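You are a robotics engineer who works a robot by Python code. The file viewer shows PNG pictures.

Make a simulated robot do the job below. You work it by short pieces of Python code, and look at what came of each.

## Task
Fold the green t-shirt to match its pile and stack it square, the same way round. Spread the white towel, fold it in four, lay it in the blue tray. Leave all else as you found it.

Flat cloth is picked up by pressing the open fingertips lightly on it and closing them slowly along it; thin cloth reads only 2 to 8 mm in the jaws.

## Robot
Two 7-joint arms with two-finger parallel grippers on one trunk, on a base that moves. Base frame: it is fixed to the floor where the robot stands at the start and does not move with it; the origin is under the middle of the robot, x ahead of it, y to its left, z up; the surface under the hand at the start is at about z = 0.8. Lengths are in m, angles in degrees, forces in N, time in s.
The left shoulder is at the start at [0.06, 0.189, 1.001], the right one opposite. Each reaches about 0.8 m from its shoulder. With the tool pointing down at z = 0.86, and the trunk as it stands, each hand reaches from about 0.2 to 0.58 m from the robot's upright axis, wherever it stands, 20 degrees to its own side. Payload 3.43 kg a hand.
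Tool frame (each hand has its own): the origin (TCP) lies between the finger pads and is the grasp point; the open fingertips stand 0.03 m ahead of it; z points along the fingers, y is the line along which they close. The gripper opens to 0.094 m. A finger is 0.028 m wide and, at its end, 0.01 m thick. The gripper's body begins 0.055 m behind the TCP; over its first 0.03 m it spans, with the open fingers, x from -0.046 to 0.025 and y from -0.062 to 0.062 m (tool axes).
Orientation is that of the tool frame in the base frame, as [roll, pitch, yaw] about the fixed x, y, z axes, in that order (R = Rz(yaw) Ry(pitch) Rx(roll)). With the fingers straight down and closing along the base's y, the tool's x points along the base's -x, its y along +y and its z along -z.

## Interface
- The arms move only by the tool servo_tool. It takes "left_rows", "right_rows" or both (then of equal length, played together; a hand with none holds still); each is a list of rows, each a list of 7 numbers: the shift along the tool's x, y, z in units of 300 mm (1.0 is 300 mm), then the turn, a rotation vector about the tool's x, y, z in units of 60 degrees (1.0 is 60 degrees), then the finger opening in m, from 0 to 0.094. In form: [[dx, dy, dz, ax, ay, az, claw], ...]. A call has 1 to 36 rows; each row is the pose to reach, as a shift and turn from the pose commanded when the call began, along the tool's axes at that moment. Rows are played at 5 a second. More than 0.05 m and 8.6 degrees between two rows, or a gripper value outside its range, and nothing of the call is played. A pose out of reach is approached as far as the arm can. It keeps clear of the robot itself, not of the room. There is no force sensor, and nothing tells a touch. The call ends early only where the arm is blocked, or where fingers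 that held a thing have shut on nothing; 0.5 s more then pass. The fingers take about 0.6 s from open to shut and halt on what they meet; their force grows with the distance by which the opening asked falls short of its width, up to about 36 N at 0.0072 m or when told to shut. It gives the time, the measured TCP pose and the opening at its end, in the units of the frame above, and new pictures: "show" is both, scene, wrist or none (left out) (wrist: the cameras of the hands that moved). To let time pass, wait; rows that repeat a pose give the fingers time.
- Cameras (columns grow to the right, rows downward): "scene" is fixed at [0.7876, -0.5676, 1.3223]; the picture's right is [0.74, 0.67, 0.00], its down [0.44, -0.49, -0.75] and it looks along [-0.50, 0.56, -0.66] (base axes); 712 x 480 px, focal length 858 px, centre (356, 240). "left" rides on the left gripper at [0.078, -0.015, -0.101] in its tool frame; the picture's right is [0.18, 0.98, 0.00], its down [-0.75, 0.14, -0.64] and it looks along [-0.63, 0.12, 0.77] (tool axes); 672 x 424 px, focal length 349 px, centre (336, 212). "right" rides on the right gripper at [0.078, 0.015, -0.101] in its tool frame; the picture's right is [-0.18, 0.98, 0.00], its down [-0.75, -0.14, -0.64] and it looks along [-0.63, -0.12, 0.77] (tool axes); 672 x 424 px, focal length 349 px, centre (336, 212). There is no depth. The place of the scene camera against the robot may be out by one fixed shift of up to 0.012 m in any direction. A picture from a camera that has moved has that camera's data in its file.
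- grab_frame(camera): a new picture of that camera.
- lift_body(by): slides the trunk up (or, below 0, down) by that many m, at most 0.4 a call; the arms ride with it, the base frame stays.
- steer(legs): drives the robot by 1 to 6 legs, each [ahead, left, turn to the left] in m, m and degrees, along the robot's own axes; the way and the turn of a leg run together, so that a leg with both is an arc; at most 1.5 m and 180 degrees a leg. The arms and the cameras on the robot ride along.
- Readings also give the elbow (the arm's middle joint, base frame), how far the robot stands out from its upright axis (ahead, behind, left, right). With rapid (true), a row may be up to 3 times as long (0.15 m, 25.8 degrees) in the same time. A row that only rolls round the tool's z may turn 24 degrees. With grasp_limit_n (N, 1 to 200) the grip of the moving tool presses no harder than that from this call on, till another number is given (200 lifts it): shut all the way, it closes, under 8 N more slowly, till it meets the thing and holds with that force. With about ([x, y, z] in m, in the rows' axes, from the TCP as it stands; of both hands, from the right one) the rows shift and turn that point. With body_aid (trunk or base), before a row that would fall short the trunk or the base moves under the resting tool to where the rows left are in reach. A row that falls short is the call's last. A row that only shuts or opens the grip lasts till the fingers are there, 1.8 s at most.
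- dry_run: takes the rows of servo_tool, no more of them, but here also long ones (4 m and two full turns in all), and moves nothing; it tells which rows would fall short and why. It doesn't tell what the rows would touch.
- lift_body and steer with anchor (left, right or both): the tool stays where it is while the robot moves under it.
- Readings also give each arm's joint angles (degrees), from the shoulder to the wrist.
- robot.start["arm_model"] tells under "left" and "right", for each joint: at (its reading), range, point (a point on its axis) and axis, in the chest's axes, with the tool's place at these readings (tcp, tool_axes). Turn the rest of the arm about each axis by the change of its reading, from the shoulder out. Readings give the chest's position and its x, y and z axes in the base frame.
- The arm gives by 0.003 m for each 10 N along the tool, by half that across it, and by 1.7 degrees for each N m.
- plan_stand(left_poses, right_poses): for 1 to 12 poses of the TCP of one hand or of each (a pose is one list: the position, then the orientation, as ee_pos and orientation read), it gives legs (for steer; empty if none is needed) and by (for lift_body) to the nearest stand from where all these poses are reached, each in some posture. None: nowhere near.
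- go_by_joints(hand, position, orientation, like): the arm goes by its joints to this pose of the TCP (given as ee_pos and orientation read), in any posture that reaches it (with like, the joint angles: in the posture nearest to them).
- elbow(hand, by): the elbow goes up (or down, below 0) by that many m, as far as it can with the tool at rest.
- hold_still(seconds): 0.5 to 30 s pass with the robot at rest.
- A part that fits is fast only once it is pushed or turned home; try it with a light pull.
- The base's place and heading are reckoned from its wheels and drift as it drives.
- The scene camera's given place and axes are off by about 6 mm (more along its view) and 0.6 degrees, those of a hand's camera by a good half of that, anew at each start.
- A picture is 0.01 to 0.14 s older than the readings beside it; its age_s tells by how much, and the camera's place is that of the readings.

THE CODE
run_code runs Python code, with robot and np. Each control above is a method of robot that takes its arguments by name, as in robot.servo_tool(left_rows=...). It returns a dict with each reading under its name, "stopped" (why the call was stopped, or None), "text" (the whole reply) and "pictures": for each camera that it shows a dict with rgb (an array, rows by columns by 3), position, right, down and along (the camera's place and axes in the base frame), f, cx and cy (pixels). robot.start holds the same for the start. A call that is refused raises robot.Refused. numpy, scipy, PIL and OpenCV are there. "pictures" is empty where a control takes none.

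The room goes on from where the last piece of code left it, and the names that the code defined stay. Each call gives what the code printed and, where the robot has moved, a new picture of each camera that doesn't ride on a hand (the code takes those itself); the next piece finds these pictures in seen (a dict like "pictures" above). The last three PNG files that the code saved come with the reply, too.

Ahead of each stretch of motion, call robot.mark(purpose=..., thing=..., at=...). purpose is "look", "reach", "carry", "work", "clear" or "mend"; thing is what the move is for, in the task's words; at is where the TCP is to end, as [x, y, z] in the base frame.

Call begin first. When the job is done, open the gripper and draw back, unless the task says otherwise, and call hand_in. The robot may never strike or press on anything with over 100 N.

Request:
begin()

```text
The code runs in /workdir/runs/start0.
time: 0.0
left_ee_pos: [0.4489, 0.0657, 0.9324]
left_orientation: [179.9, 0.1, -179.8]
left_gripper_width: 0.094
left_joint angles: [-17.6, 18.2, 14.9, 92.0, -0.1, 54.8, 17.9]
left_elbow: [0.218, 0.1391, 1.266]
right_ee_pos: [0.3035, -0.284, 0.9452]
right_orientation: [-179.9, 0.5, 179.9]
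right_gripper_width: 0.094
right_joint angles: [21.4, -0.1, 2.7, 132.1, 0.1, 44.8, -21.3]
right_elbow: [0.099, -0.2041, 1.3169]
trunk travel left (down, up): [-0.573, 0.417]
robot x, y, heading: [0.0001, 0.0029, -0.2]
stands out: [0.5, 0.23, 0.27, 0.34]
chest position: [0.001, -0.0005, 1.0004]
chest axes: [[1.0, 0.0, -0.0011], [0.0, 1.0, 0.0005], [0.0011, -0.0005, 1.0]]
at 0 s; pictures: scene
```

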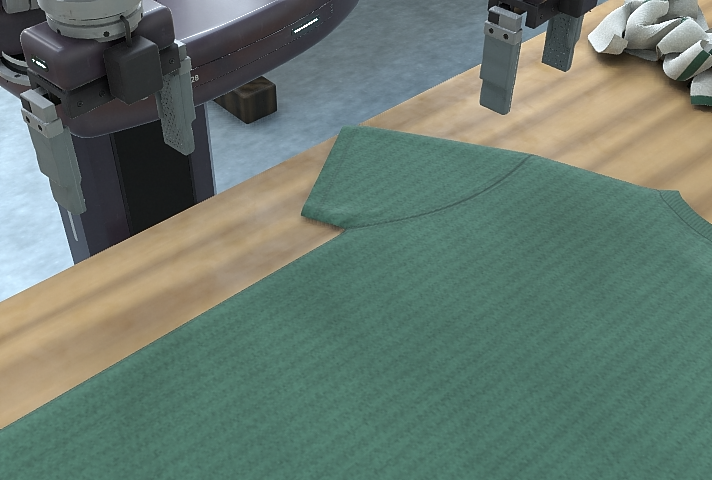

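```python
from PIL import Image
import json
print(robot.start.keys())
for k,v in robot.start.items():
    if k not in('pictures','text'): print(k,v)
for c in ['left','right']:
    r=robot.grab_frame(camera=c)
    p=r['pictures'][c]
    print({k:v for k,v in p.items() if k!='rgb'})
    Image.fromarray(p['rgb']).save(f'{c}.png')
print({k:v for k,v in robot.start['pictures']['scene'].items() if k!='rgb'})
```

```text
dict_keys(['stopped', 'text', 'time', 'left_ee_pos', 'left_orientation', 'left_gripper_width', 'left_joint angles', 'left_elbow', 'right_ee_pos', 'right_orientation', 'right_gripper_width', 'right_joint angles', 'right_elbow', 'trunk travel left (down, up)', 'robot x, y, heading', 'stands out', 'chest position', 'chest axes', 'pictures', 'arm_model'])
stopped None
time 0.0
left_ee_pos [0.4489, 0.0657, 0.9324]
left_orientation [179.9, 0.1, -179.8]
left_gripper_width 0.094
left_joint angles [-17.6, 18.2, 14.9, 92.0, -0.1, 54.8, 17.9]
left_elbow [0.218, 0.1391, 1.266]
right_ee_pos [0.3035, -0.284, 0.9452]
right_orientation [-179.9, 0.5, 179.9]
right_gripper_width 0.094
right_joint angles [21.4, -0.1, 2.7, 132.1, 0.1, 44.8, -21.3]
right_elbow [0.099, -0.2041, 1.3169]
trunk travel left (down, up) [-0.573, 0.417]
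robot x, y, heading [0.0001, 0.0029, -0.2]
stands out [0.5, 0.23, 0.27, 0.34]
chest position [0.001, -0.0005, 1.0004]
chest axes [[1.0, 0.0, -0.0011], [0.0, 1.0, 0.0005], [0.0011, -0.0005, 1.0]]
arm_model {'left': {'at': [-17.56, 18.18, 14.93, 92.03, -0.11, 54.76, 17.86], 'range': [[-129.0, 129.0], [-18.0, 155.0], [-26.0, 95.0], [2.0, 147.0], [-164.0, 164.0], [-115.0, 55.0], [-172.0, 172.0]], 'point': [[0.059, 0.1893, -0.0996], [0.0589, 0.1894, 0.0004], [0.106, 0.1745, 0.1513], [0.2162, 0.1396, 0.2654], [0.3028, 0.1122, 0.2441], [0.4463, 0.0668, 0.1384], [0.4465, 0.0668, 0.0684]], 'axis': [[-0.0011, 0.0005, 1.0], [0.3018, 0.9534, -0.0002], [0.3018, 0.9534, -0.0002], [0.3018, 0.9534, -0.0002], [-0.7802, 0.2471, 0.5746], [0.3028, 0.953, 0.0014], [-0.0032, -0.0004, 1.0]], 'slides': [False, False, False, False, False, False, False], 'tcp': [0.4469, 0.0669, -0.0666], 'tool_axes': [[-1.0, -0.0041, -0.0032], [-0.0041, 1.0, 0.0004], [0.0032, 0.0004, -1.0]]}, 'right': {'at': [21.37, -0.09, 2.66, 132.09, 0.09, 44.79, -21.31], 'range': [[-129.0, 129.0], [-18.0, 155.0], [-26.0, 95.0], [2.0, 147.0], [-164.0, 164.0], [-115.0, 55.0], [-172.0, 172.0]], 'point': [[0.059, -0.1883, -0.0994], [0.0589, -0.1883, 0.0006], [0.0585, -0.1881, 0.1593], [0.0972, -0.2032, 0.3164], [0.1773, -0.2346, 0.2803], [0.2993, -0.2823, 0.1512], [0.3, -0.2825, 0.0812]], 'axis': [[0.0011, -0.0005, -1.0], [0.3644, 0.9313, -0.0001], [0.3644, 0.9313, -0.0001], [0.3644, 0.9313, -0.0001], [0.6631, -0.2595, -0.7021], [0.3654, 0.9308, 0.001], [0.0104, -0.003, -0.9999]], 'slides': [False, False, False, False, False, False, False], 'tcp': [0.3014, -0.2829, -0.0538], 'tool_axes': [[-0.9999, 0.0022, -0.0104], [0.0022, 1.0, -0.0029], [0.0104, -0.003, -0.9999]]}}
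{'position': array([0.3713, 0.0506, 1.0343]), 'right': array([-0.1859,  0.9825,  0.0017]), 'down': array([0.752 , 0.1412, 0.6438]), 'along': array([ 0.6323,  0.1209, -0.7652]), 'f': 349.1, 'cx': 336.0, 'cy': 212.0, 'age_s': 0.054}
{'position': array([ 0.2249, -0.2687,  1.0453]), 'right': array([1.880e-01, 9.822e-01, 6.000e-04]), 'down': array([ 0.7468, -0.1433,  0.6494]), 'along': array([ 0.6378, -0.1217, -0.7605]), 'f': 349.1, 'cx': 336.0, 'cy': 212.0, 'age_s': 0.05}
{'position': array([ 0.7876, -0.5676,  1.3223]), 'right': array([0.7419, 0.6705, 0.    ]), 'down': array([ 0.443 , -0.4902, -0.7507]), 'along': array([-0.5033,  0.557 , -0.6607]), 'f': 857.7, 'cx': 356.0, 'cy': 240.0, 'age_s': 0.11}
at 0 s; pictures: left.png, right.png
```

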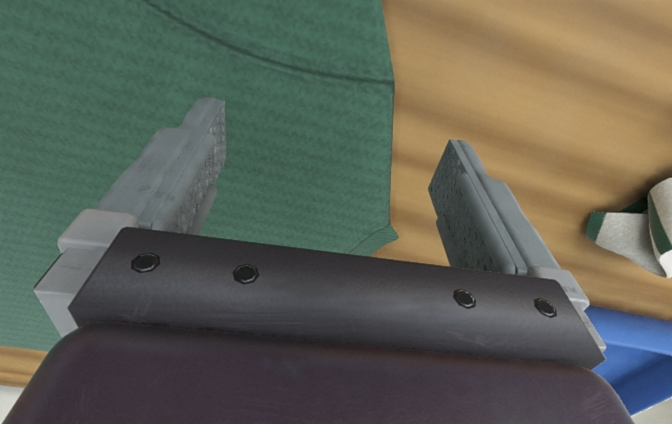

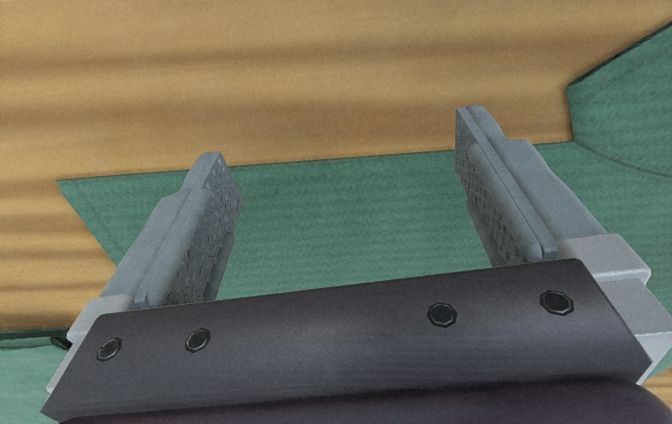

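```python
import cv2
from scipy.spatial.transform import Rotation as Rot
from PIL import Image, ImageDraw
def bp(p,u,v,z=0.8):
    d=np.array(p['along'])+np.array(p['right'])*(u-p['cx'])/p['f']+np.array(p['down'])*(v-p['cy'])/p['f']
    o=np.array(p['position']); t=(z-o[2])/d[2]
    return o+t*d
def proj(p,X):
    X=np.asarray(X,float); d=X-np.array(p['position'])
    zz=d@np.array(p['along'])
    return np.stack([p['cx']+p['f']*(d@np.array(p['right']))/zz, p['cy']+p['f']*(d@np.array(p['down']))/zz],-1),zz
def ortho(p,xr=(0.1,1.2),yr=(-1.0,1.0),z=0.8,s=600,grid=0.1,mask=None):
    # picture: up=+x, left=+y
    H=int(round((xr[1]-xr[0])*s));W=int(round((yr[1]-yr[0])*s))
    xs=xr[1]-(np.arange(H)+.5)/s; ys=yr[1]-(np.arange(W)+.5)/s
    X=np.stack([np.repeat(xs[:,None],W,1),np.repeat(ys[None],H,0),np.full((H,W),z)],-1)
    uv,zz=proj(p,X)
    uv[zz<0.01]=-10
    im=cv2.remap(p['rgb'],uv[...,0].astype(np.float32),uv[...,1].astype(np.float32),cv2.INTER_LINEAR)
    return im
def addgrid(im,xr,yr,s,grid=0.1):
    im=im.copy(); ov=im.copy()
    for x in np.arange(np.ceil(xr[0]/grid-1e-6)*grid,xr[1]+1e-6,grid):
        r=int(round((xr[1]-x)*s)); cv2.line(ov,(0,r),(im.shape[1],r),(255,255,0),1)
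    for y in np.arange(np.ceil(yr[0]/grid-1e-6)*grid,yr[1]+1e-6,grid):
        c=int(round((yr[1]-y)*s)); cv2.line(ov,(c,0),(c,im.shape[0]),(255,255,0),1)
    im=cv2.addWeighted(im,0.7,ov,0.3,0)
    for x in np.arange(np.ceil(xr[0]/grid-1e-6)*grid,xr[1]+1e-6,grid):
        r=int(round((xr[1]-x)*s)); cv2.putText(im,f'{x:.2f}',(2,r-2),0,0.4,(255,0,0),1)
    for y in np.arange(np.ceil(yr[0]/grid-1e-6)*grid,yr[1]+1e-6,grid):
        c=int(round((yr[1]-y)*s)); cv2.putText(im,f'{y:.2f}',(c+2,im.shape[0]-4),0,0.4,(255,0,0),1)
    return im
def save(im,n): Image.fromarray(im).save(n)
def grab(c): return robot.grab_frame(camera=c)['pictures'][c]
S0=robot.start['pictures']['scene']; L0=grab('left'); R0=grab('right')
xr=(0.1,1.1);yr=(-0.9,0.9);s=600
for n,p in [('os',S0),('ol',L0),('or',R0)]:
    save(addgrid(ortho(p,xr,yr,0.8,s),xr,yr,s),n+'.png')
```

```text
at 0 s; pictures: os.png, ol.png, or.png
```

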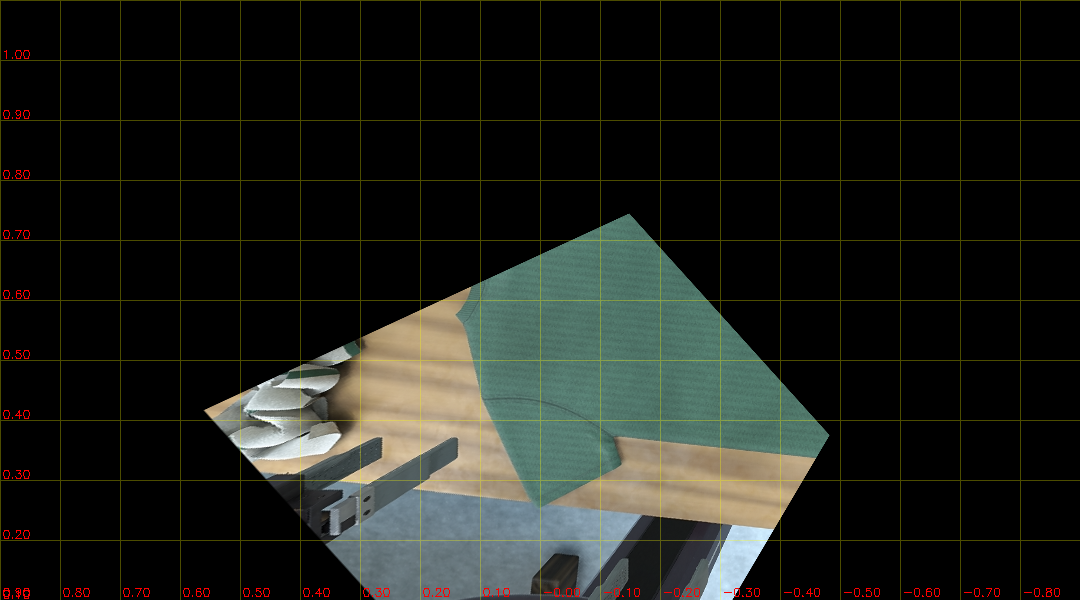

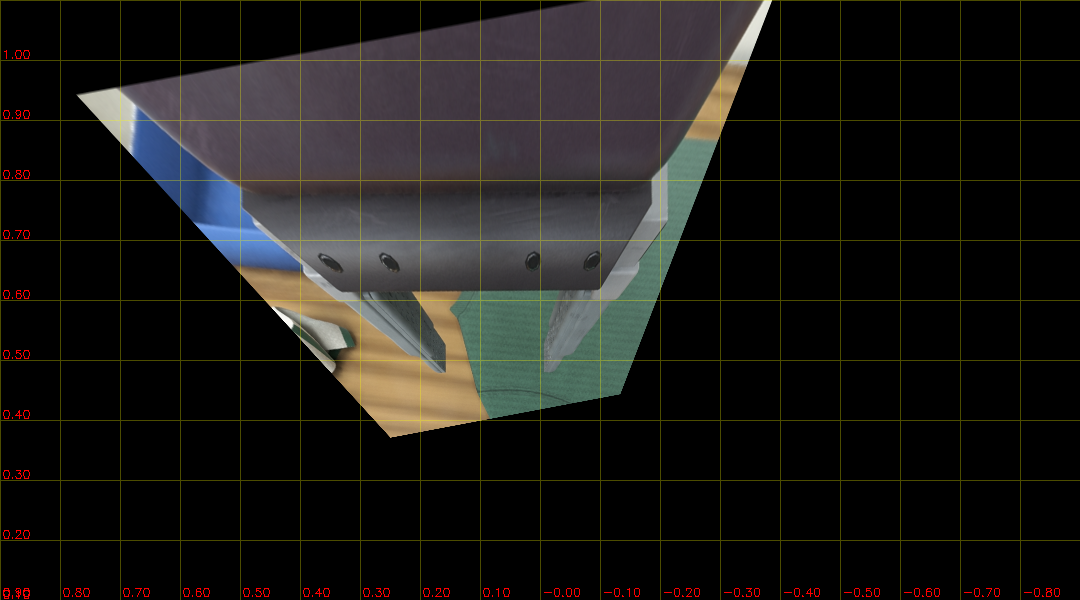

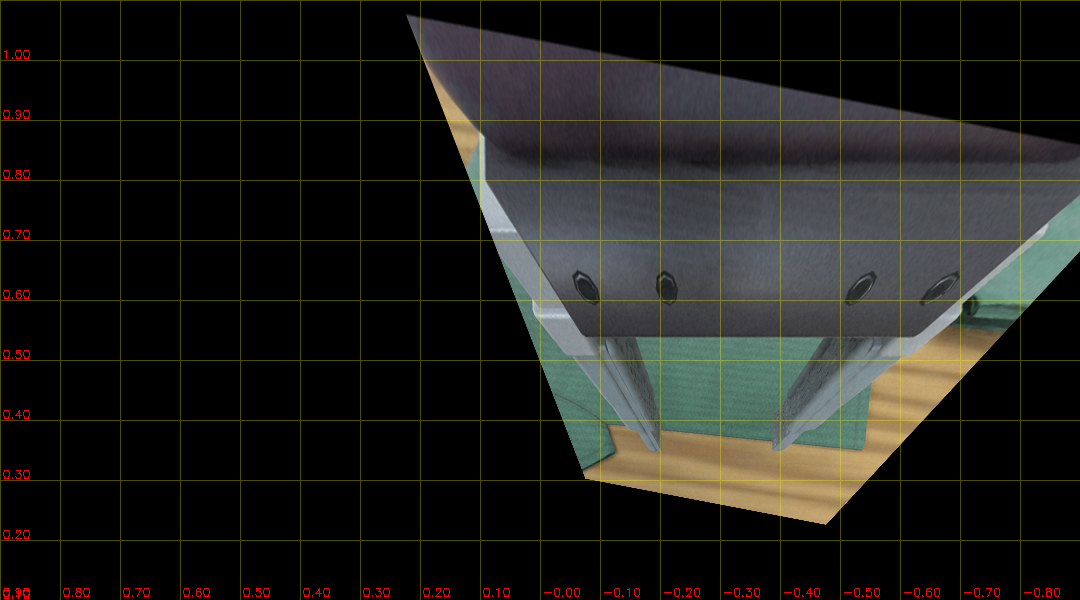

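```python
from scipy.spatial.transform import Slerp
from scipy.optimize import least_squares
AM=robot.start['arm_model']
def fk(hand,q,full=False):
    m=AM[hand]; R=np.eye(3); t=np.zeros(3); pts=[]
    for i in range(7):
        a=np.array(m['axis'][i]);a/=np.linalg.norm(a); p=np.array(m['point'][i])
        pts.append(R@p+t)
        Ri=Rot.from_rotvec(a*np.radians(q[i]-m['at'][i])).as_matrix()
        t=R@(p-Ri@p)+t; R=R@Ri
    P=R@np.array(m['tcp'])+t; T=R@np.array(m['tool_axes']).T
    return (P,T,np.array(pts)) if full else (P,T)
ST=dict(robot.start)
CMD={}
def pose_of(r,h): return np.array(r[h+'_ee_pos'],float),Rot.from_euler('xyz',r[h+'_orientation'],degrees=True).as_matrix()
def sync(r=None,hands=('left','right')):
    r=r or ST
    for h in hands:
        p,R=pose_of(r,h); g=CMD[h][2] if h in CMD else r[h+'_gripper_width']
        CMD[h]=(p,R,g)
sync()
def upd(r,pr=True):
    for k,v in r.items():
        if k not in('pictures',): ST[k]=v
    if pr:
        print('t',r.get('time'),'stopped:',r.get('stopped'))
        for h in('left','right'):
            print(' ',h,r[h+'_ee_pos'],r[h+'_orientation'],'w',r[h+'_gripper_width'],'q',r[h+'_joint angles'])
        print('  base',r['robot x, y, heading'],'chest',r['chest position'],'out',r['stands out'])
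    return r
RD=np.array([[-1,0,0],[0,1,0],[0,0,-1.]])
def ori(yaw=0,tilt=0,az=None,):
    # fingers down, closing along base y turned by yaw; then the fingers lean by tilt toward azimuth az (default: yaw)
    az=yaw if az is None else az
    R=Rot.from_euler('z',yaw,degrees=True).as_matrix()@RD
    a=np.radians(az); ax=np.array([np.sin(a),-np.cos(a),0])
    return Rot.from_rotvec(ax*np.radians(tilt)).as_matrix()@R
def eul(R): return Rot.from_matrix(R).as_euler('xyz',degrees=True)
def torow(h,P,R,g):
    p0,R0_,_=CMD[h]
    d=R0_.T@(np.array(P)-p0)/0.3
    w=Rot.from_matrix(R0_.T@R).as_rotvec()/np.radians(60)
    return [float(x) for x in d]+[float(x) for x in w]+[float(np.clip(g,0,0.094))]
def seg(a,b,n):
    s=Slerp([0,1],Rot.from_matrix([a[1],b[1]]))
    return [(np.array(a[0])+(np.array(b[0])-np.array(a[0]))*k/n,s(k/n).as_matrix(),a[2]+(b[2]-a[2])*k/n) for k in range(1,n+1)]
def nst(a,b,step=0.04,ang=7.5):
    d=np.linalg.norm(np.array(b[0])-np.array(a[0])); w=np.degrees(Rot.from_matrix(a[1].T@b[1]).magnitude())
    return max(1,int(np.ceil(max(d/step,w/ang)-1e-9)))
def plan(L=None,R=None,step=0.04,ang=7.5,start=None):
    # L,R: lists of (P,R,g) way points of equal count; step may be a list
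    W={h:w for h,w in(('left',L),('right',R)) if w is not None}
    cur={h:(start or CMD)[h] for h in W}; out={h:[] for h in W}
    for i in range(len(next(iter(W.values())))):
        st=step[i] if isinstance(step,(list,tuple)) else step
        n=max(nst(cur[h],W[h][i],st,ang) for h in W)
        for h in W:
            out[h]+=seg(cur[h],W[h][i],n); cur[h]=W[h][i]
    return out
def dry(paths):
    kw={h+'_rows':[torow(h,*x) for x in p] for h,p in paths.items()}
    r=robot.dry_run(**kw); print(r['text']); return r
def play(paths,pr=True,**kw):
    N=len(next(iter(paths.values()))); r=None
    for i in range(0,N,36):
        k={h+'_rows':[torow(h,*x) for x in p[i:i+36]] for h,p in paths.items()}
        r=robot.servo_tool(**k,**kw); upd(r,pr)
        for h,p in paths.items():
            x=p[i:i+36][-1]; CMD[h]=(np.array(x[0],float),x[1],x[2])
        if r['stopped']:
            print(r['text']); sync(r,tuple(paths)); return r
        for h in paths:
            e=np.linalg.norm(np.array(r[h+'_ee_pos'])-CMD[h][0])
            if e>0.008: print('!! off',h,e); print(r['text'])
    return r
def ik(h,P,R,chest,q0=None,heading=0,margin=1.0):
    Rz=Rot.from_euler('z',heading,degrees=True).as_matrix()
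    Pc=Rz.T@(np.array(P)-np.array(chest)); Rc=Rz.T@R
    rg=np.array(AM[h]['range']); q0=np.array(q0 if q0 is not None else AM[h]['at'],float)
    lo=rg[:,0]+margin;hi=rg[:,1]-margin
    q0=np.clip(q0,lo+1e-3,hi-1e-3)
    def f(q):
        p,T=fk(h,q)
        return np.r_[(p-Pc)*1000,np.degrees(Rot.from_matrix(Rc.T@T).as_rotvec())*3,(q-q0)*0.003]
    s=least_squares(f,q0,bounds=(lo,hi),max_nfev=60)
    e=f(s.x); return s.x,np.linalg.norm(e[:3]),np.linalg.norm(e[3:6])/3
P,T,pts=fk('left',AM['left']['at'],True); print(np.linalg.norm(np.diff(pts,axis=0),axis=1))
# reach table
for cz in [1.0,1.1,1.2,1.3]:
    o=[]
    for tilt in [0,15,30,45,60]:
        best=None;q=None
        for x in np.arange(0.45,0.95,0.01):
            tip=np.array([x,0.189,0.8]);R=ori(0,tilt);P=tip-0.03*R[:,2]
            q,e,a=ik('left',P,R,[0,0,cz],q)
            if e<1 and a<0.5: best=x
            elif best: break
        o.append(round(best,2) if best else None)
    print(cz,o)
pp=plan(L=[([0.32,0.25,0.97],ori(0,0),0.094)],R=[([0.33,-0.5,0.97],ori(-10,0),0.094)])
dry(pp)
```

```text
[0.1000001  0.15878045 0.16242186 0.09329528 0.18391819 0.07000029]
1.0 [np.float64(0.57), np.float64(0.69), np.float64(0.77), np.float64(0.81), np.float64(0.85)]
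1.1 [np.float64(0.61), np.float64(0.7), np.float64(0.76), np.float64(0.8), np.float64(0.82)]
1.2 [np.float64(0.62), np.float64(0.68), np.float64(0.73), np.float64(0.77), np.float64(0.78)]
1.3 [np.float64(0.59), np.float64(0.64), np.float64(0.69), np.float64(0.71), np.float64(0.71)]
right hand would fall short: row 5, 6 (row 5: joint 6 at its end (1 is at the shoulder); short by 0.013 m and 1.0 degrees; the last pose is in reach with the trunk moved by 0.05 m; with body_aid the robot looks for a place from which the rows are in reach)
at 0 s; pictures: scene
```

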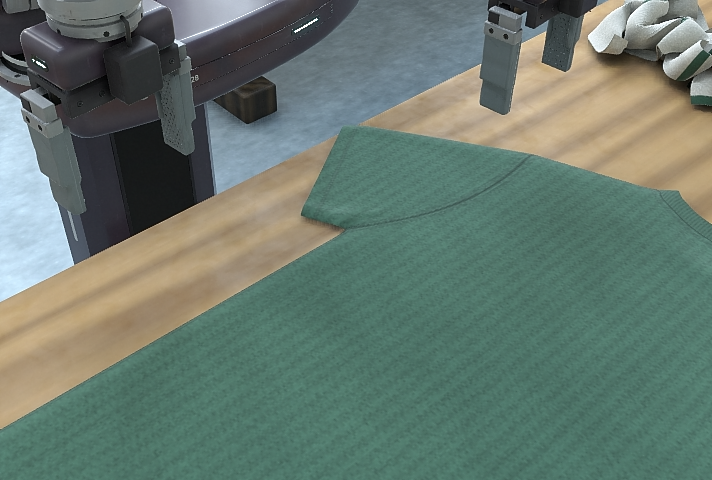

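```python
robot.mark(purpose='look',thing='green t-shirt, its pile, white towel and blue tray',at=[0.30,-0.284,1.33])
r=upd(robot.lift_body(by=0.38)); sync()
L1=grab('left');R1=grab('right')
def up(p,k=1.5): return cv2.resize(np.ascontiguousarray(p['rgb'][::-1,::-1]),None,fx=k,fy=k,interpolation=cv2.INTER_CUBIC)
save(up(L1),'l.png');save(up(R1),'r.png')
```

```text
t 5.0 stopped: None
  left [0.4495, 0.0653, 1.3118] [179.9, 0.0, -179.8] w 0.094 q [-17.6, 18.7, 14.1, 92.5, -0.1, 54.6, 17.9]
  right [0.3037, -0.2845, 1.324] [-179.9, 0.4, 179.9] w 0.094 q [21.4, 0.1, 2.6, 132.2, 0.1, 44.6, -21.4]
  base [0.0001, 0.0029, -0.2] chest [0.0014, -0.0008, 1.3805] out [0.5, 0.23, 0.27, 0.35]
at 5 s; pictures: scene, l.png, r.png
```

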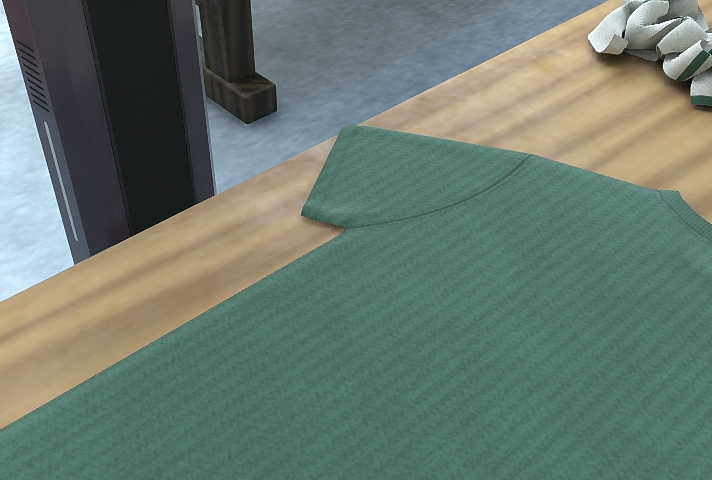

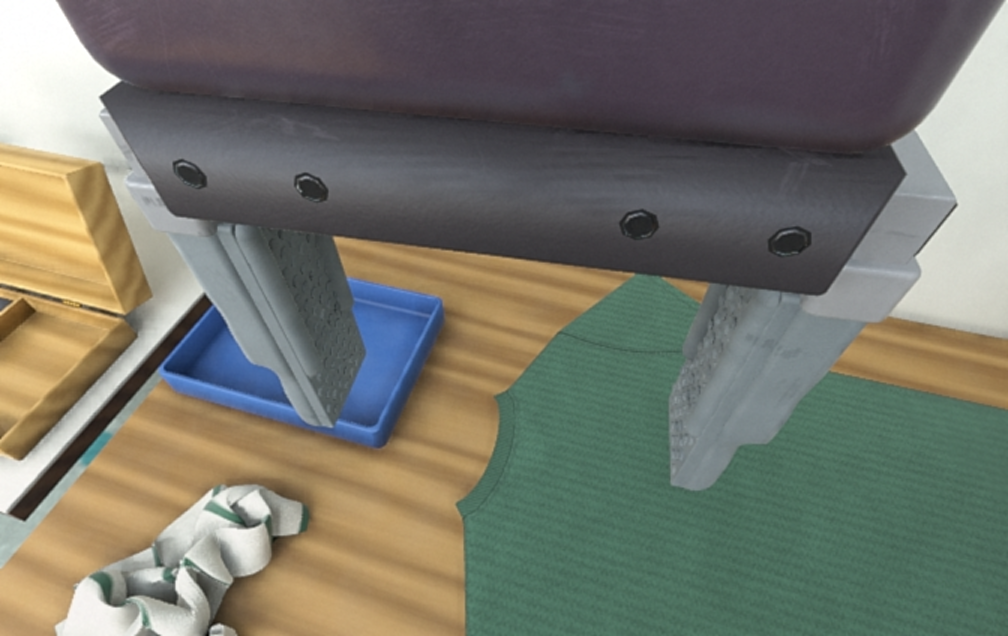

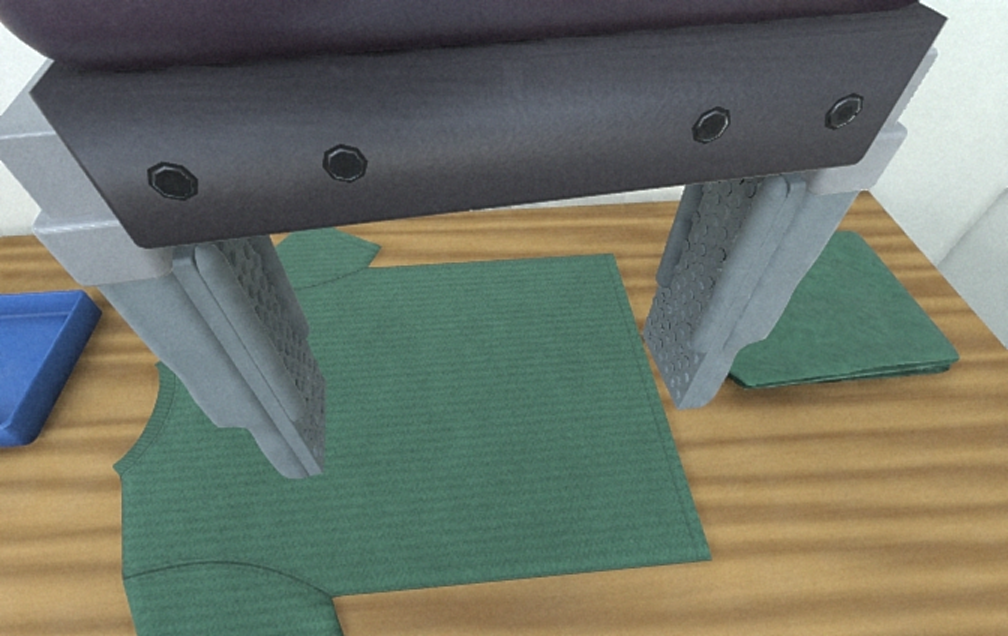

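```python
xr=(0.15,1.15);yr=(-1.15,0.95);s=650
for n,p in [('ol',L1),('or',R1)]:
    save(addgrid(ortho(p,xr,yr,0.8,s),xr,yr,s),n+'.png')
def crop(p,u0,u1,v0,v1,k=5,flip=True):
    im=p['rgb'][::-1,::-1] if flip else p['rgb']
    return cv2.resize(np.ascontiguousarray(im[v0:v1,u0:u1]),None,fx=k,fy=k,interpolation=cv2.INTER_CUBIC)
save(crop(R1,460,672,130,290,5),'c.png')
```

```text
at 5 s; pictures: ol.png, or.png, c.png
```

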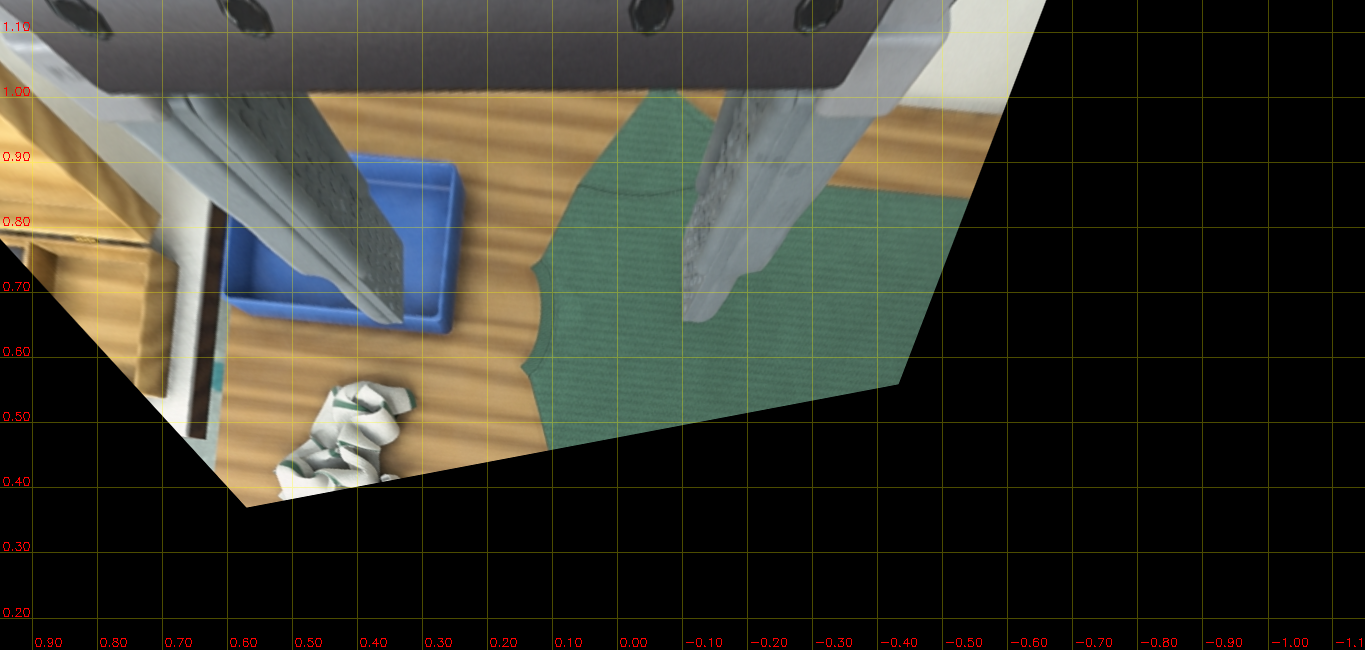

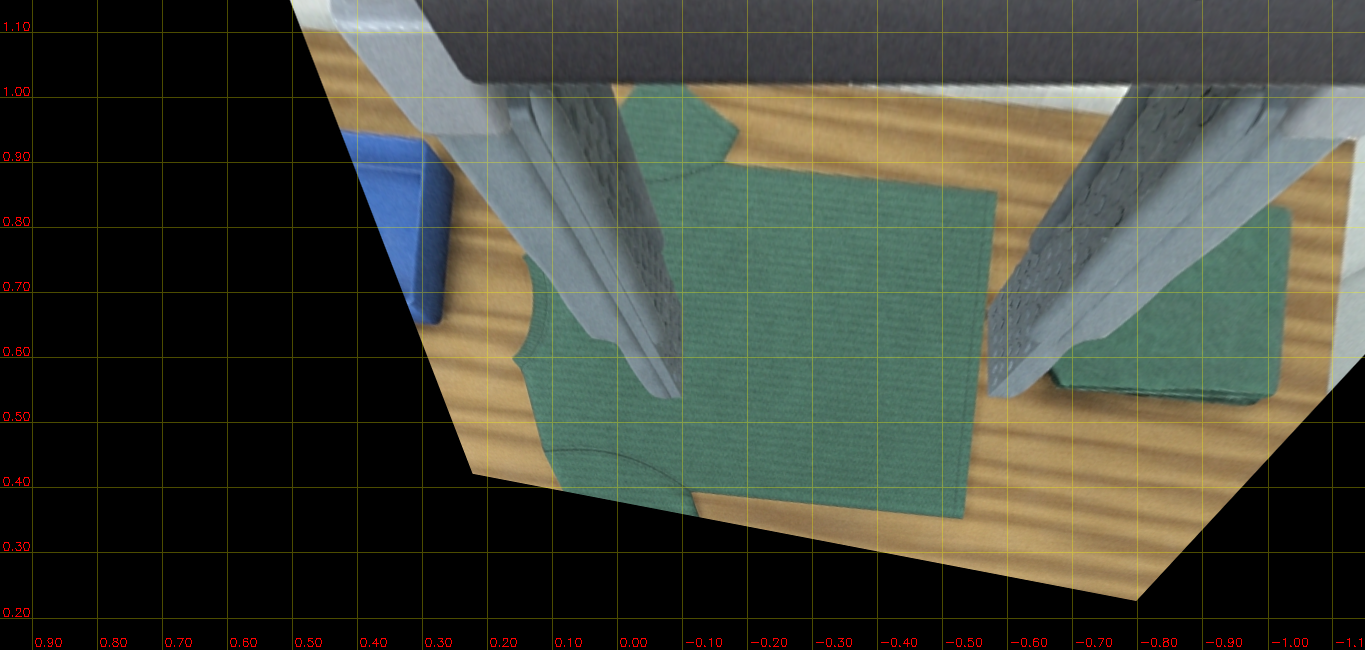

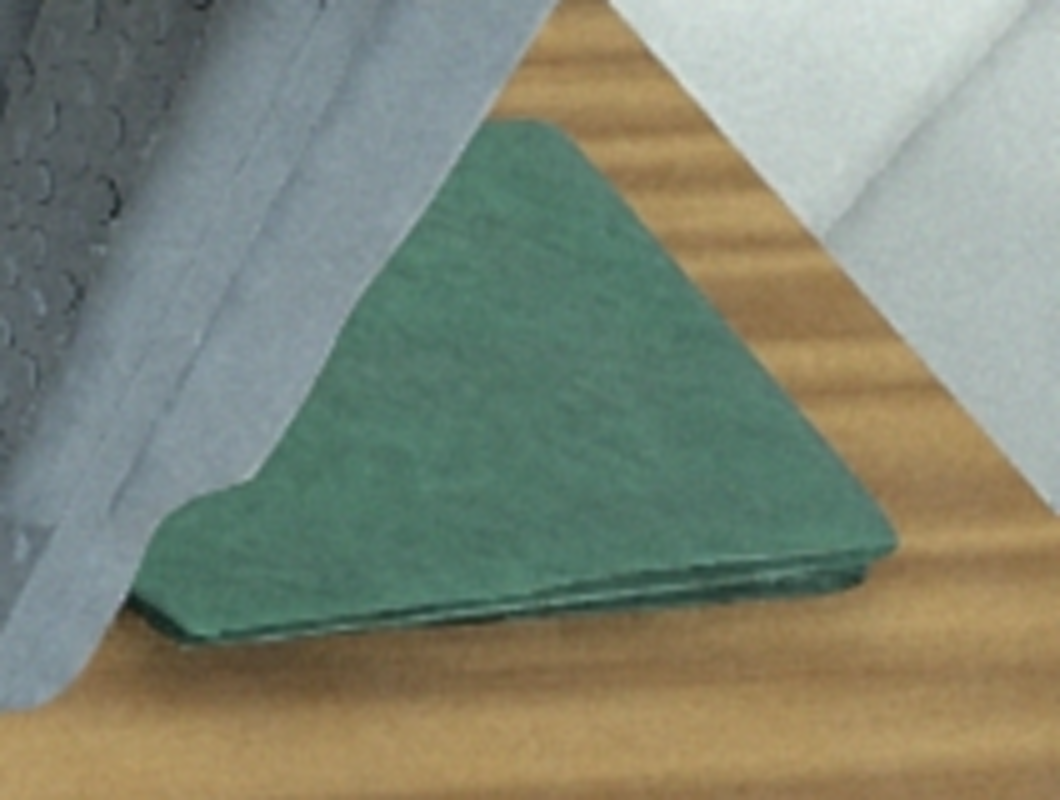

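```python
CAMP={'left':np.array([0.078,-0.015,-0.101]),'right':np.array([0.078,0.015,-0.101])}
def camrel(h,p,r=None):
    P,R=pose_of(r or ST,h)
    return dict(position=R.T@(np.array(p['position'])-P),right=R.T@p['right'],down=R.T@p['down'],along=R.T@p['along'])
CR={'left':camrel('left',L1),'right':camrel('right',R1)}
def fakecam(h,P,R):
    c=CR[h]; return dict(position=np.array(P)+R@c['position'],right=R@c['right'],down=R@c['down'],along=R@c['along'],f=349.1,cx=336,cy=212)
def preview(h,P,R,pts,base):
    im=base['rgb'].copy(); uv,_=proj(fakecam(h,P,R),np.array(pts))
    cv2.polylines(im,[uv.astype(np.int32)],True,(255,0,0),2); return np.ascontiguousarray(im[::-1,::-1])
pile=[[0.54,-0.66,0.83],[0.82,-0.69,0.83],[0.80,-1.0,0.83],[0.52,-0.98,0.83]]
P=[0.47,-0.62,1.17];R=ori(-35,22)
save(preview('right',P,R,pile,R1),'c.png')
pp=plan(R=[(P,R,0.094)]); dry(pp)
```

```text
every row is in reach
at 5 s; pictures: scene, c.png
```

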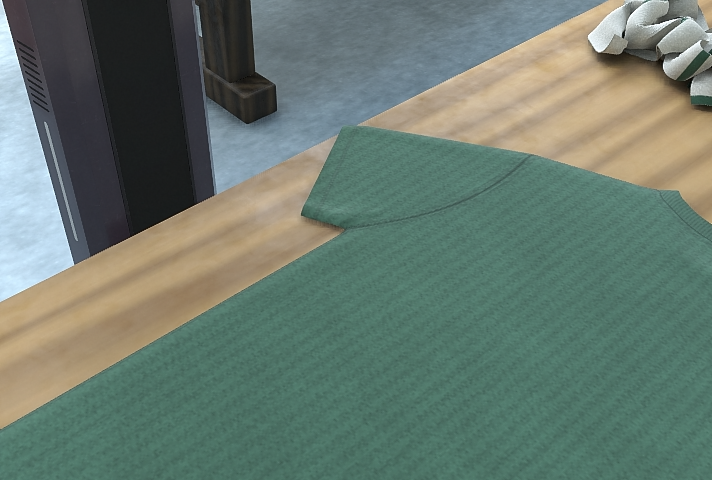

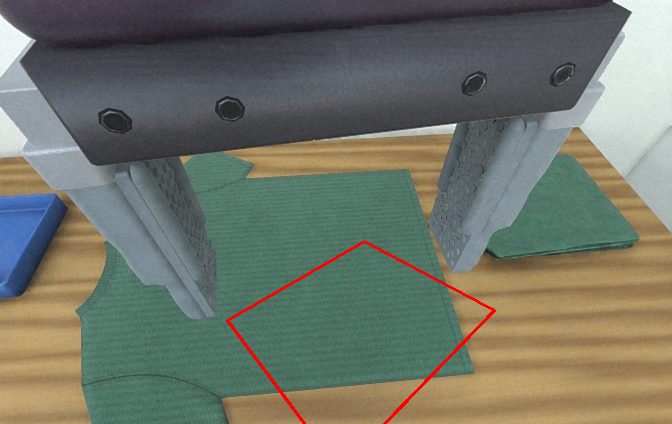

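```python
P=[0.46,-0.62,1.10];R=ori(-33,12)
save(preview('right',P,R,pile,R1),'c.png')
pp=plan(R=[(P,R,0.094)],step=0.045); r=dry(pp)
if 'every row' in r['text']:
    robot.mark(purpose='look',thing='pile of green t-shirts',at=P)
    play(pp); R2=grab('right'); save(up(R2,2),'r.png')
```

```text
every row is in reach
t 8.2 stopped: None
  left [0.4493, 0.0648, 1.3123] [179.9, 0.0, -179.8] w 0.094 q [-17.5, 18.4, 14.1, 92.8, -0.1, 54.6, 17.8]
  right [0.4595, -0.6202, 1.1022] [179.9, 12.1, 146.9] w 0.094 q [48.4, 71.6, -0.7, 58.4, 5.2, 38.9, -19.0]
  base [0.0001, 0.0029, -0.2] chest [0.0023, -0.0023, 1.38] out [0.5, 0.23, 0.27, 0.68]
at 8 s; pictures: scene, c.png, r.png
```

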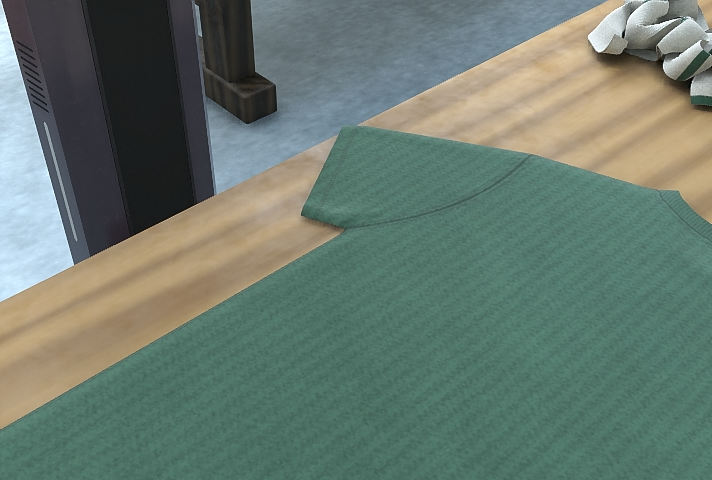

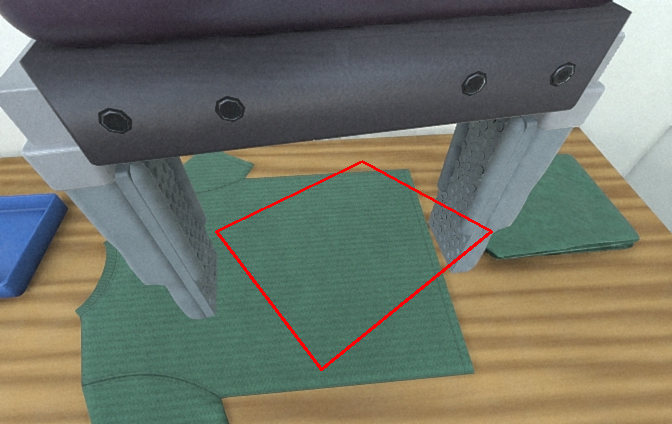

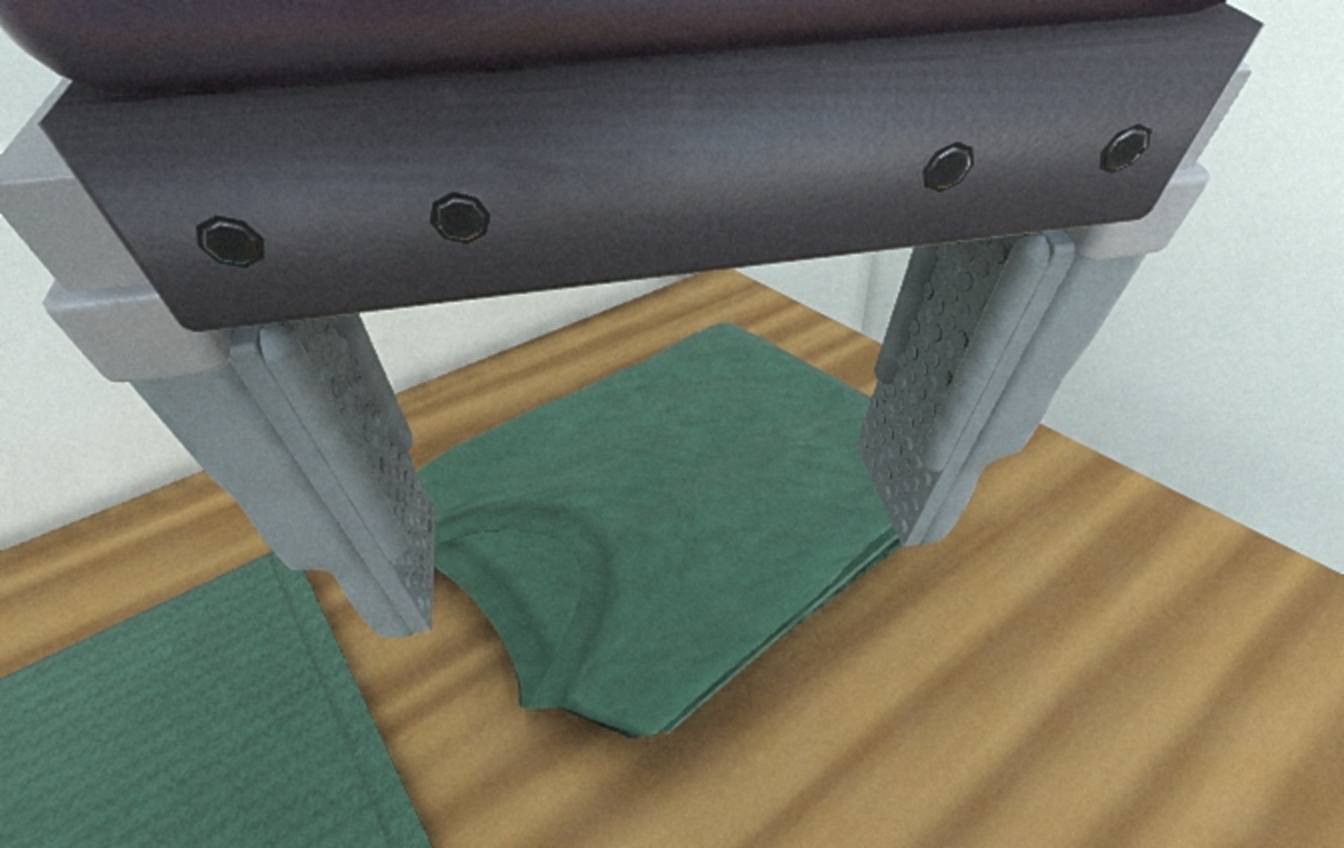

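```python
save(crop(R2,190,480,140,390,4),'c.png')
def tri(obs):
    A=np.zeros((3,3));b=np.zeros(3)
    for p,u,v in obs:
        d=np.array(p['along'])+np.array(p['right'])*(u-p['cx'])/p['f']+np.array(p['down'])*(v-p['cy'])/p['f'];d/=np.linalg.norm(d)
        M=np.eye(3)-np.outer(d,d);A+=M;b+=M@np.array(p['position'])
    X=np.linalg.solve(A,b)
    return X,[np.round(proj(p,X)[0]-[u,v],1) for p,u,v in obs]
xr=(0.4,1.0);yr=(-1.15,-0.45);s=1200
a=addgrid(ortho(R2,xr,yr,0.83,s),xr,yr,s,0.05);b=addgrid(ortho(R1,xr,yr,0.83,s),xr,yr,s,0.05)
save(np.hstack([a,b]),'o.png')
```

```text
at 8 s; pictures: c.png, o.png
```

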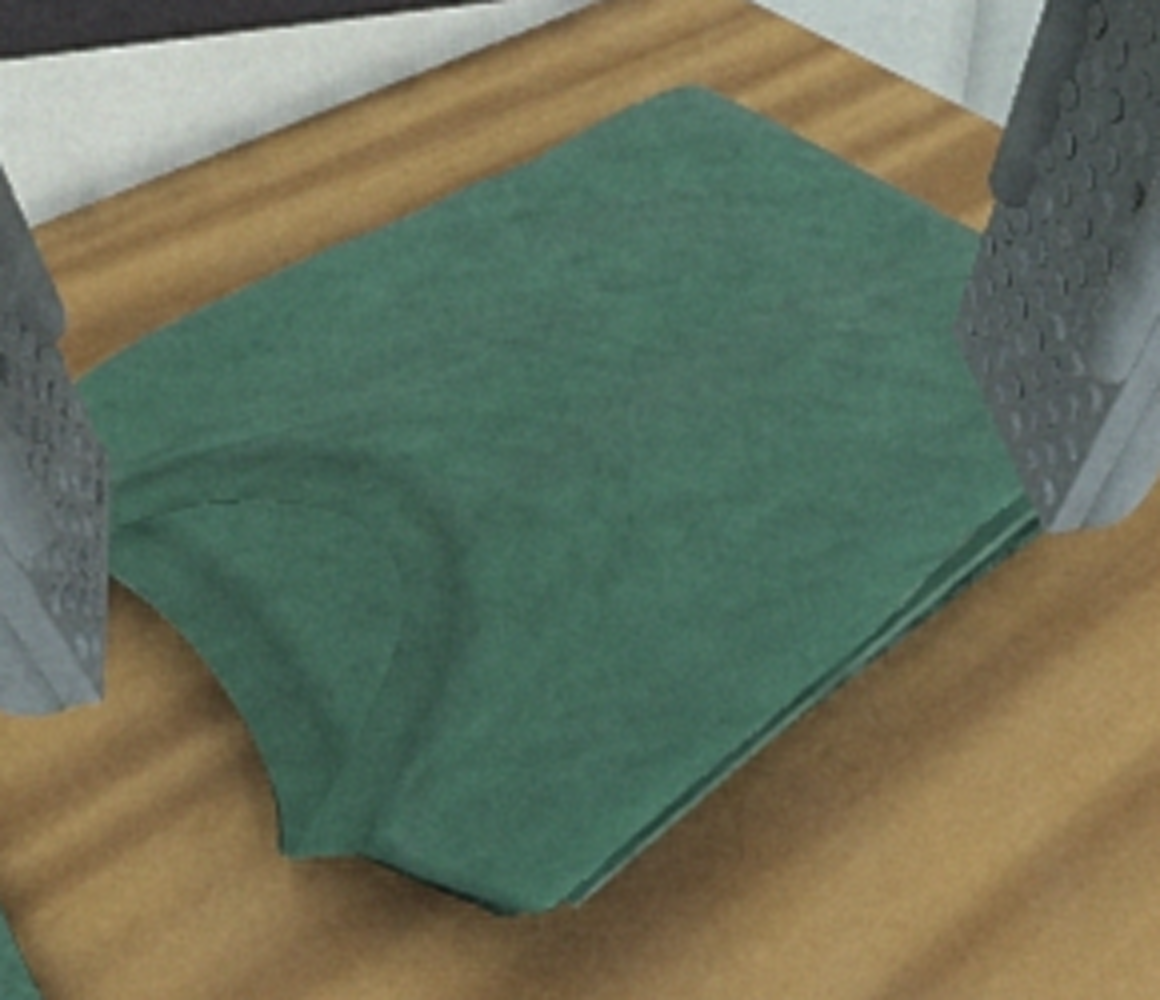

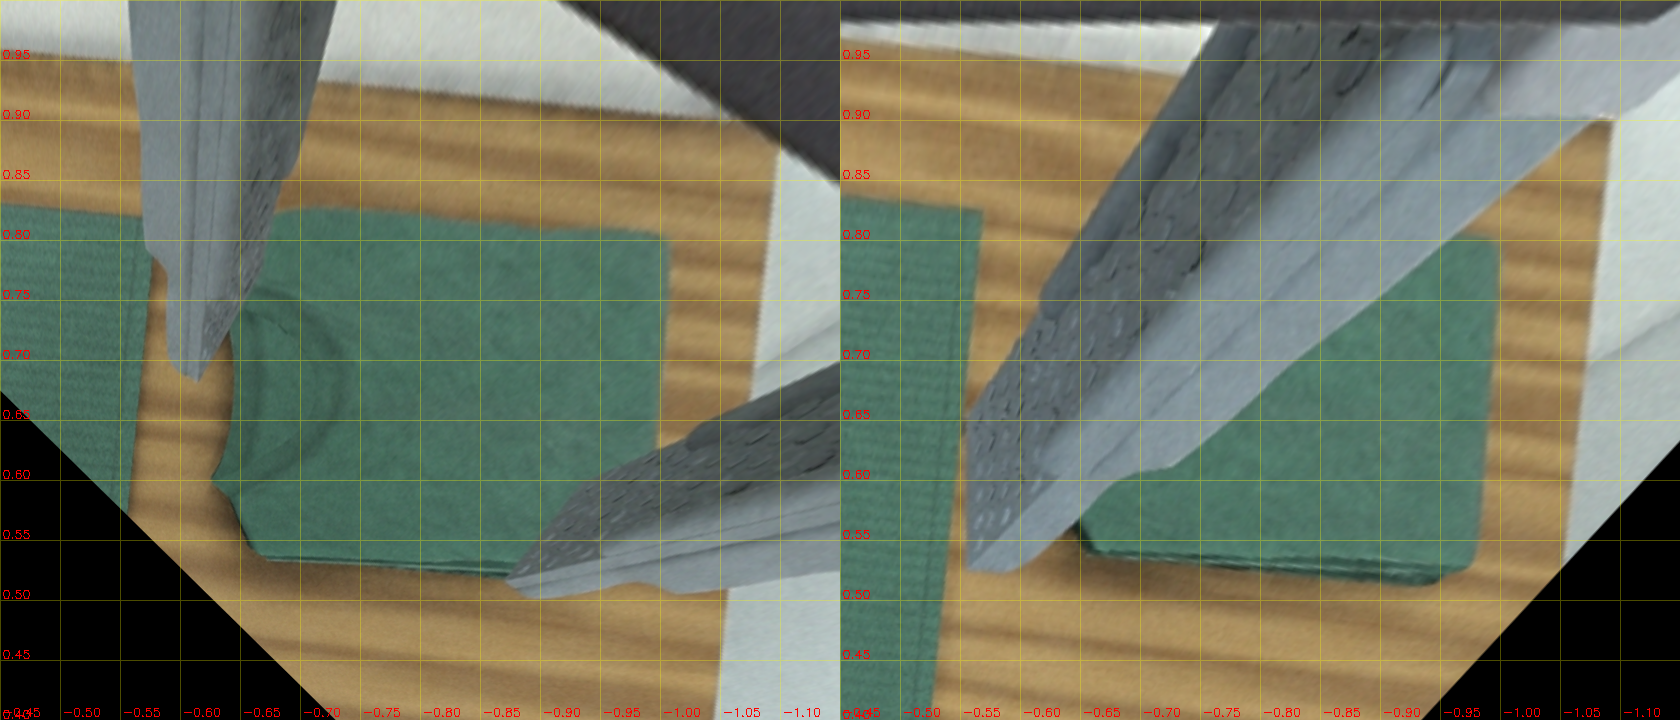

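```python
def tiles(items,half=14,k=9,cols=6):
    T=[]
    for name,p,u,v in items:
        u0,v0=int(round(u)),int(round(v))
        M=np.array([[k,0,-(u0-half)*k+(k-1)/2],[0,k,-(v0-half)*k+(k-1)/2]],float)
        t=cv2.warpAffine(p['rgb'],M,((2*half+1)*k,(2*half+1)*k),flags=cv2.INTER_CUBIC)
        c=(int(round((u-u0+half)*k+(k-1)/2)),int(round((v-v0+half)*k+(k-1)/2)))
        cv2.drawMarker(t,c,(255,0,0),cv2.MARKER_CROSS,14,1); cv2.putText(t,f'{name} {u:.1f},{v:.1f}',(3,14),0,0.45,(255,255,0),1)
        T.append(t)
    while len(T)%cols: T.append(np.zeros_like(T[0]))
    return np.vstack([np.hstack(T[i:i+cols]) for i in range(0,len(T),cols)])
def un(x,y,k=1.5): return 671-((x+.5)/k-.5),423-((y+.5)/k-.5)
F={'hemN':[('R0',R0,56.5,180),('R1',R1,*un(711,559))],
'pitN':[('S0',S0,346,229),('R0',R0,574,141),('R1',R1,*un(333,597))],
'shN':[('S0',S0,533,154),('L0',L0,394,82),('R1',R1,*un(123,578))],
'colN':[('S0',S0,678,191),('L0',L0,398,238),('L1',L1,*un(456,504)),('R1',R1,*un(113,467))],
'slvN2':[('S0',S0,301,214),('R0',R0,567,87)],
'colF':[('L1',L1,*un(495,395)),('R1',R1,*un(156,364))]}
save(tiles([(k+' '+n,p,u,v) for k,o in F.items() for n,p,u,v in o]),'c.png')
for k,o in F.items(): 
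    X,e=tri([x[1:] for x in o]);print(k,X.round(4),e)
```

```text
hemN [ 0.3492 -0.5294  0.8055] [array([2.4, 1.6]), array([-0.9, -1.1])]
pitN [ 0.384  -0.1231  0.814 ] [array([ 8.5, -5.4]), array([-5.8,  0.8]), array([-3.2, -2.8])]
shN [0.4438 0.0993 0.8093] [array([ 9.5, -5.4]), array([-5. , -0.1]), array([-3.6, -4.6])]
colN [0.5818 0.1465 0.8064] [array([10.2, -5.9]), array([-2.1,  1.5]), array([-0.1, -0.7]), array([-3.8, -4.3])]
slvN2 [ 0.3373 -0.1405  0.8153] [array([ 3.8, -4.3]), array([-9. , -1.6])]
colF [0.7283 0.1275 0.8255] [array([-0.9,  1.5]), array([ 0.6, -1.6])]
at 8 s; pictures: c.png
```

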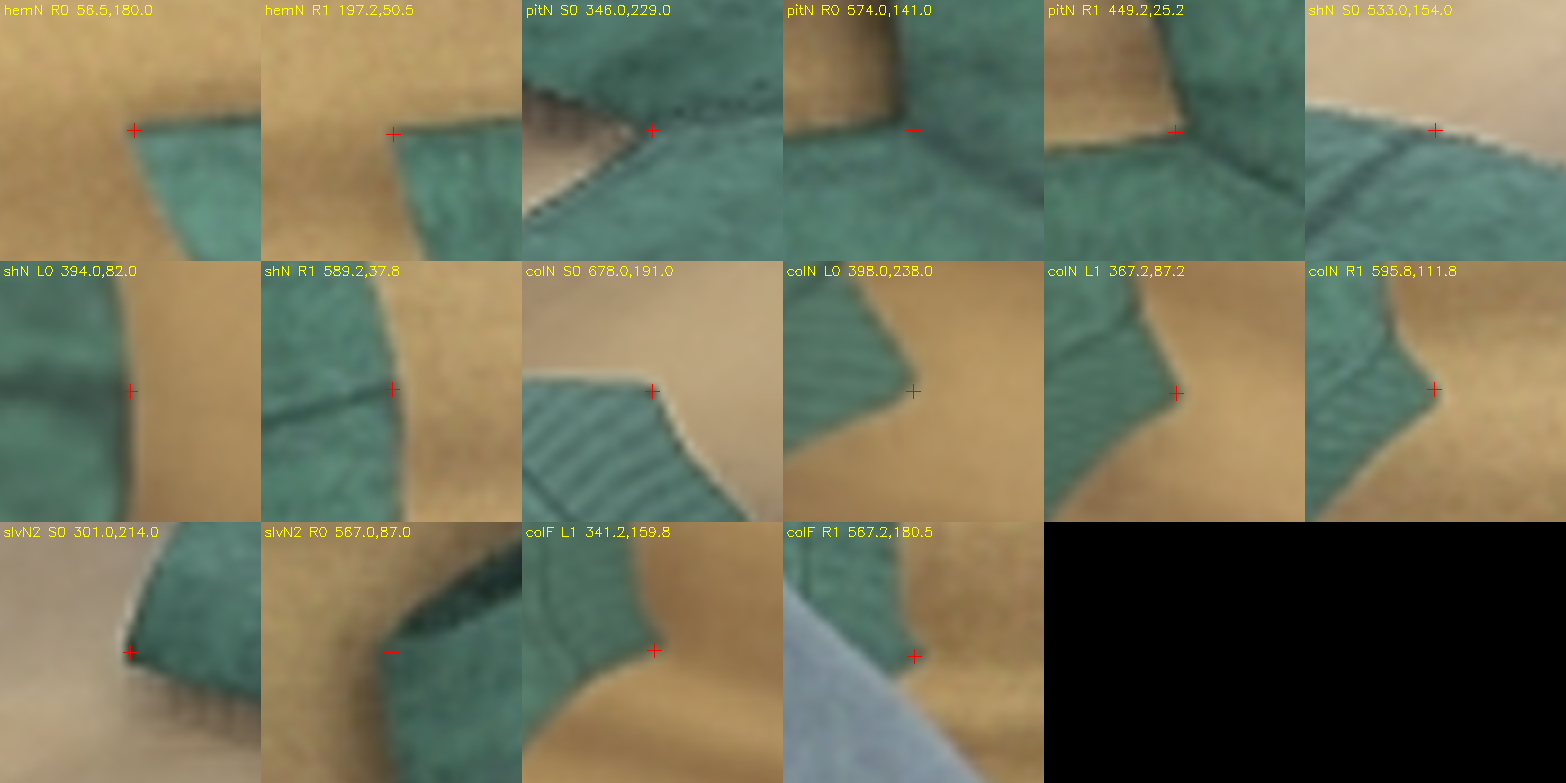

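```python
F={'hemN':[('R0',R0,55.5,179.3),('R1',R1,197.2,50.0)],
'pitN':[('S0',S0,344.8,229.3),('R0',R0,573,140.3),('R1',R1,450.2,25.6)],
'shN':[('S0',S0,531,153.5),('L0',L0,394,82.3),('R1',R1,589.8,37.6)],
'colN':[('S0',S0,678,190.2),('L0',L0,398.5,238),('L1',L1,367.8,87.8),('R1',R1,596.3,112.6)],
'slvN2':[('S0',S0,300.6,214.8),('R0',R0,566.5,86)],
'colF':[('L1',L1,342.3,159.8),('R1',R1,568.2,180.5)]}
F2={'shF':[('L1',L1,*un(562,332))],
'trayNR':[('L1',L1,*un(380,431)),('R1',R1,*un(10,431))],
'trayFR':[('L1',L1,*un(441,296)),('R1',R1,*un(85,290))],
'tabFR':[('R1',R1,*un(868,190)),('R2',R2,*un(733,267,2))],
'pileFR':[('R1',R1,*un(855,231)),('R2',R2,*un(725,321,2))],
'pileNL':[('R1',R1,*un(746,385)),('R2',R2,*un(645,735,2))],
'twl':[('S0',S0,692,97),('L0',L0,592,211),('L1',L1,*un(303,502))]}
save(tiles([(k+' '+n,p,u,v) for k,o in F2.items() for n,p,u,v in o]),'c.png')
save(np.hstack([crop(L0,120,560,60,290,2,False),crop(R0,120,560,60,290,2,False)]),'d.png')
a=crop(S0,460,610,0,130,5,False);b=crop(S0,20,210,90,220,5,False);save(np.hstack([a,b]),'e.png')
```

```text
at 8 s; pictures: c.png, d.png, e.png
```

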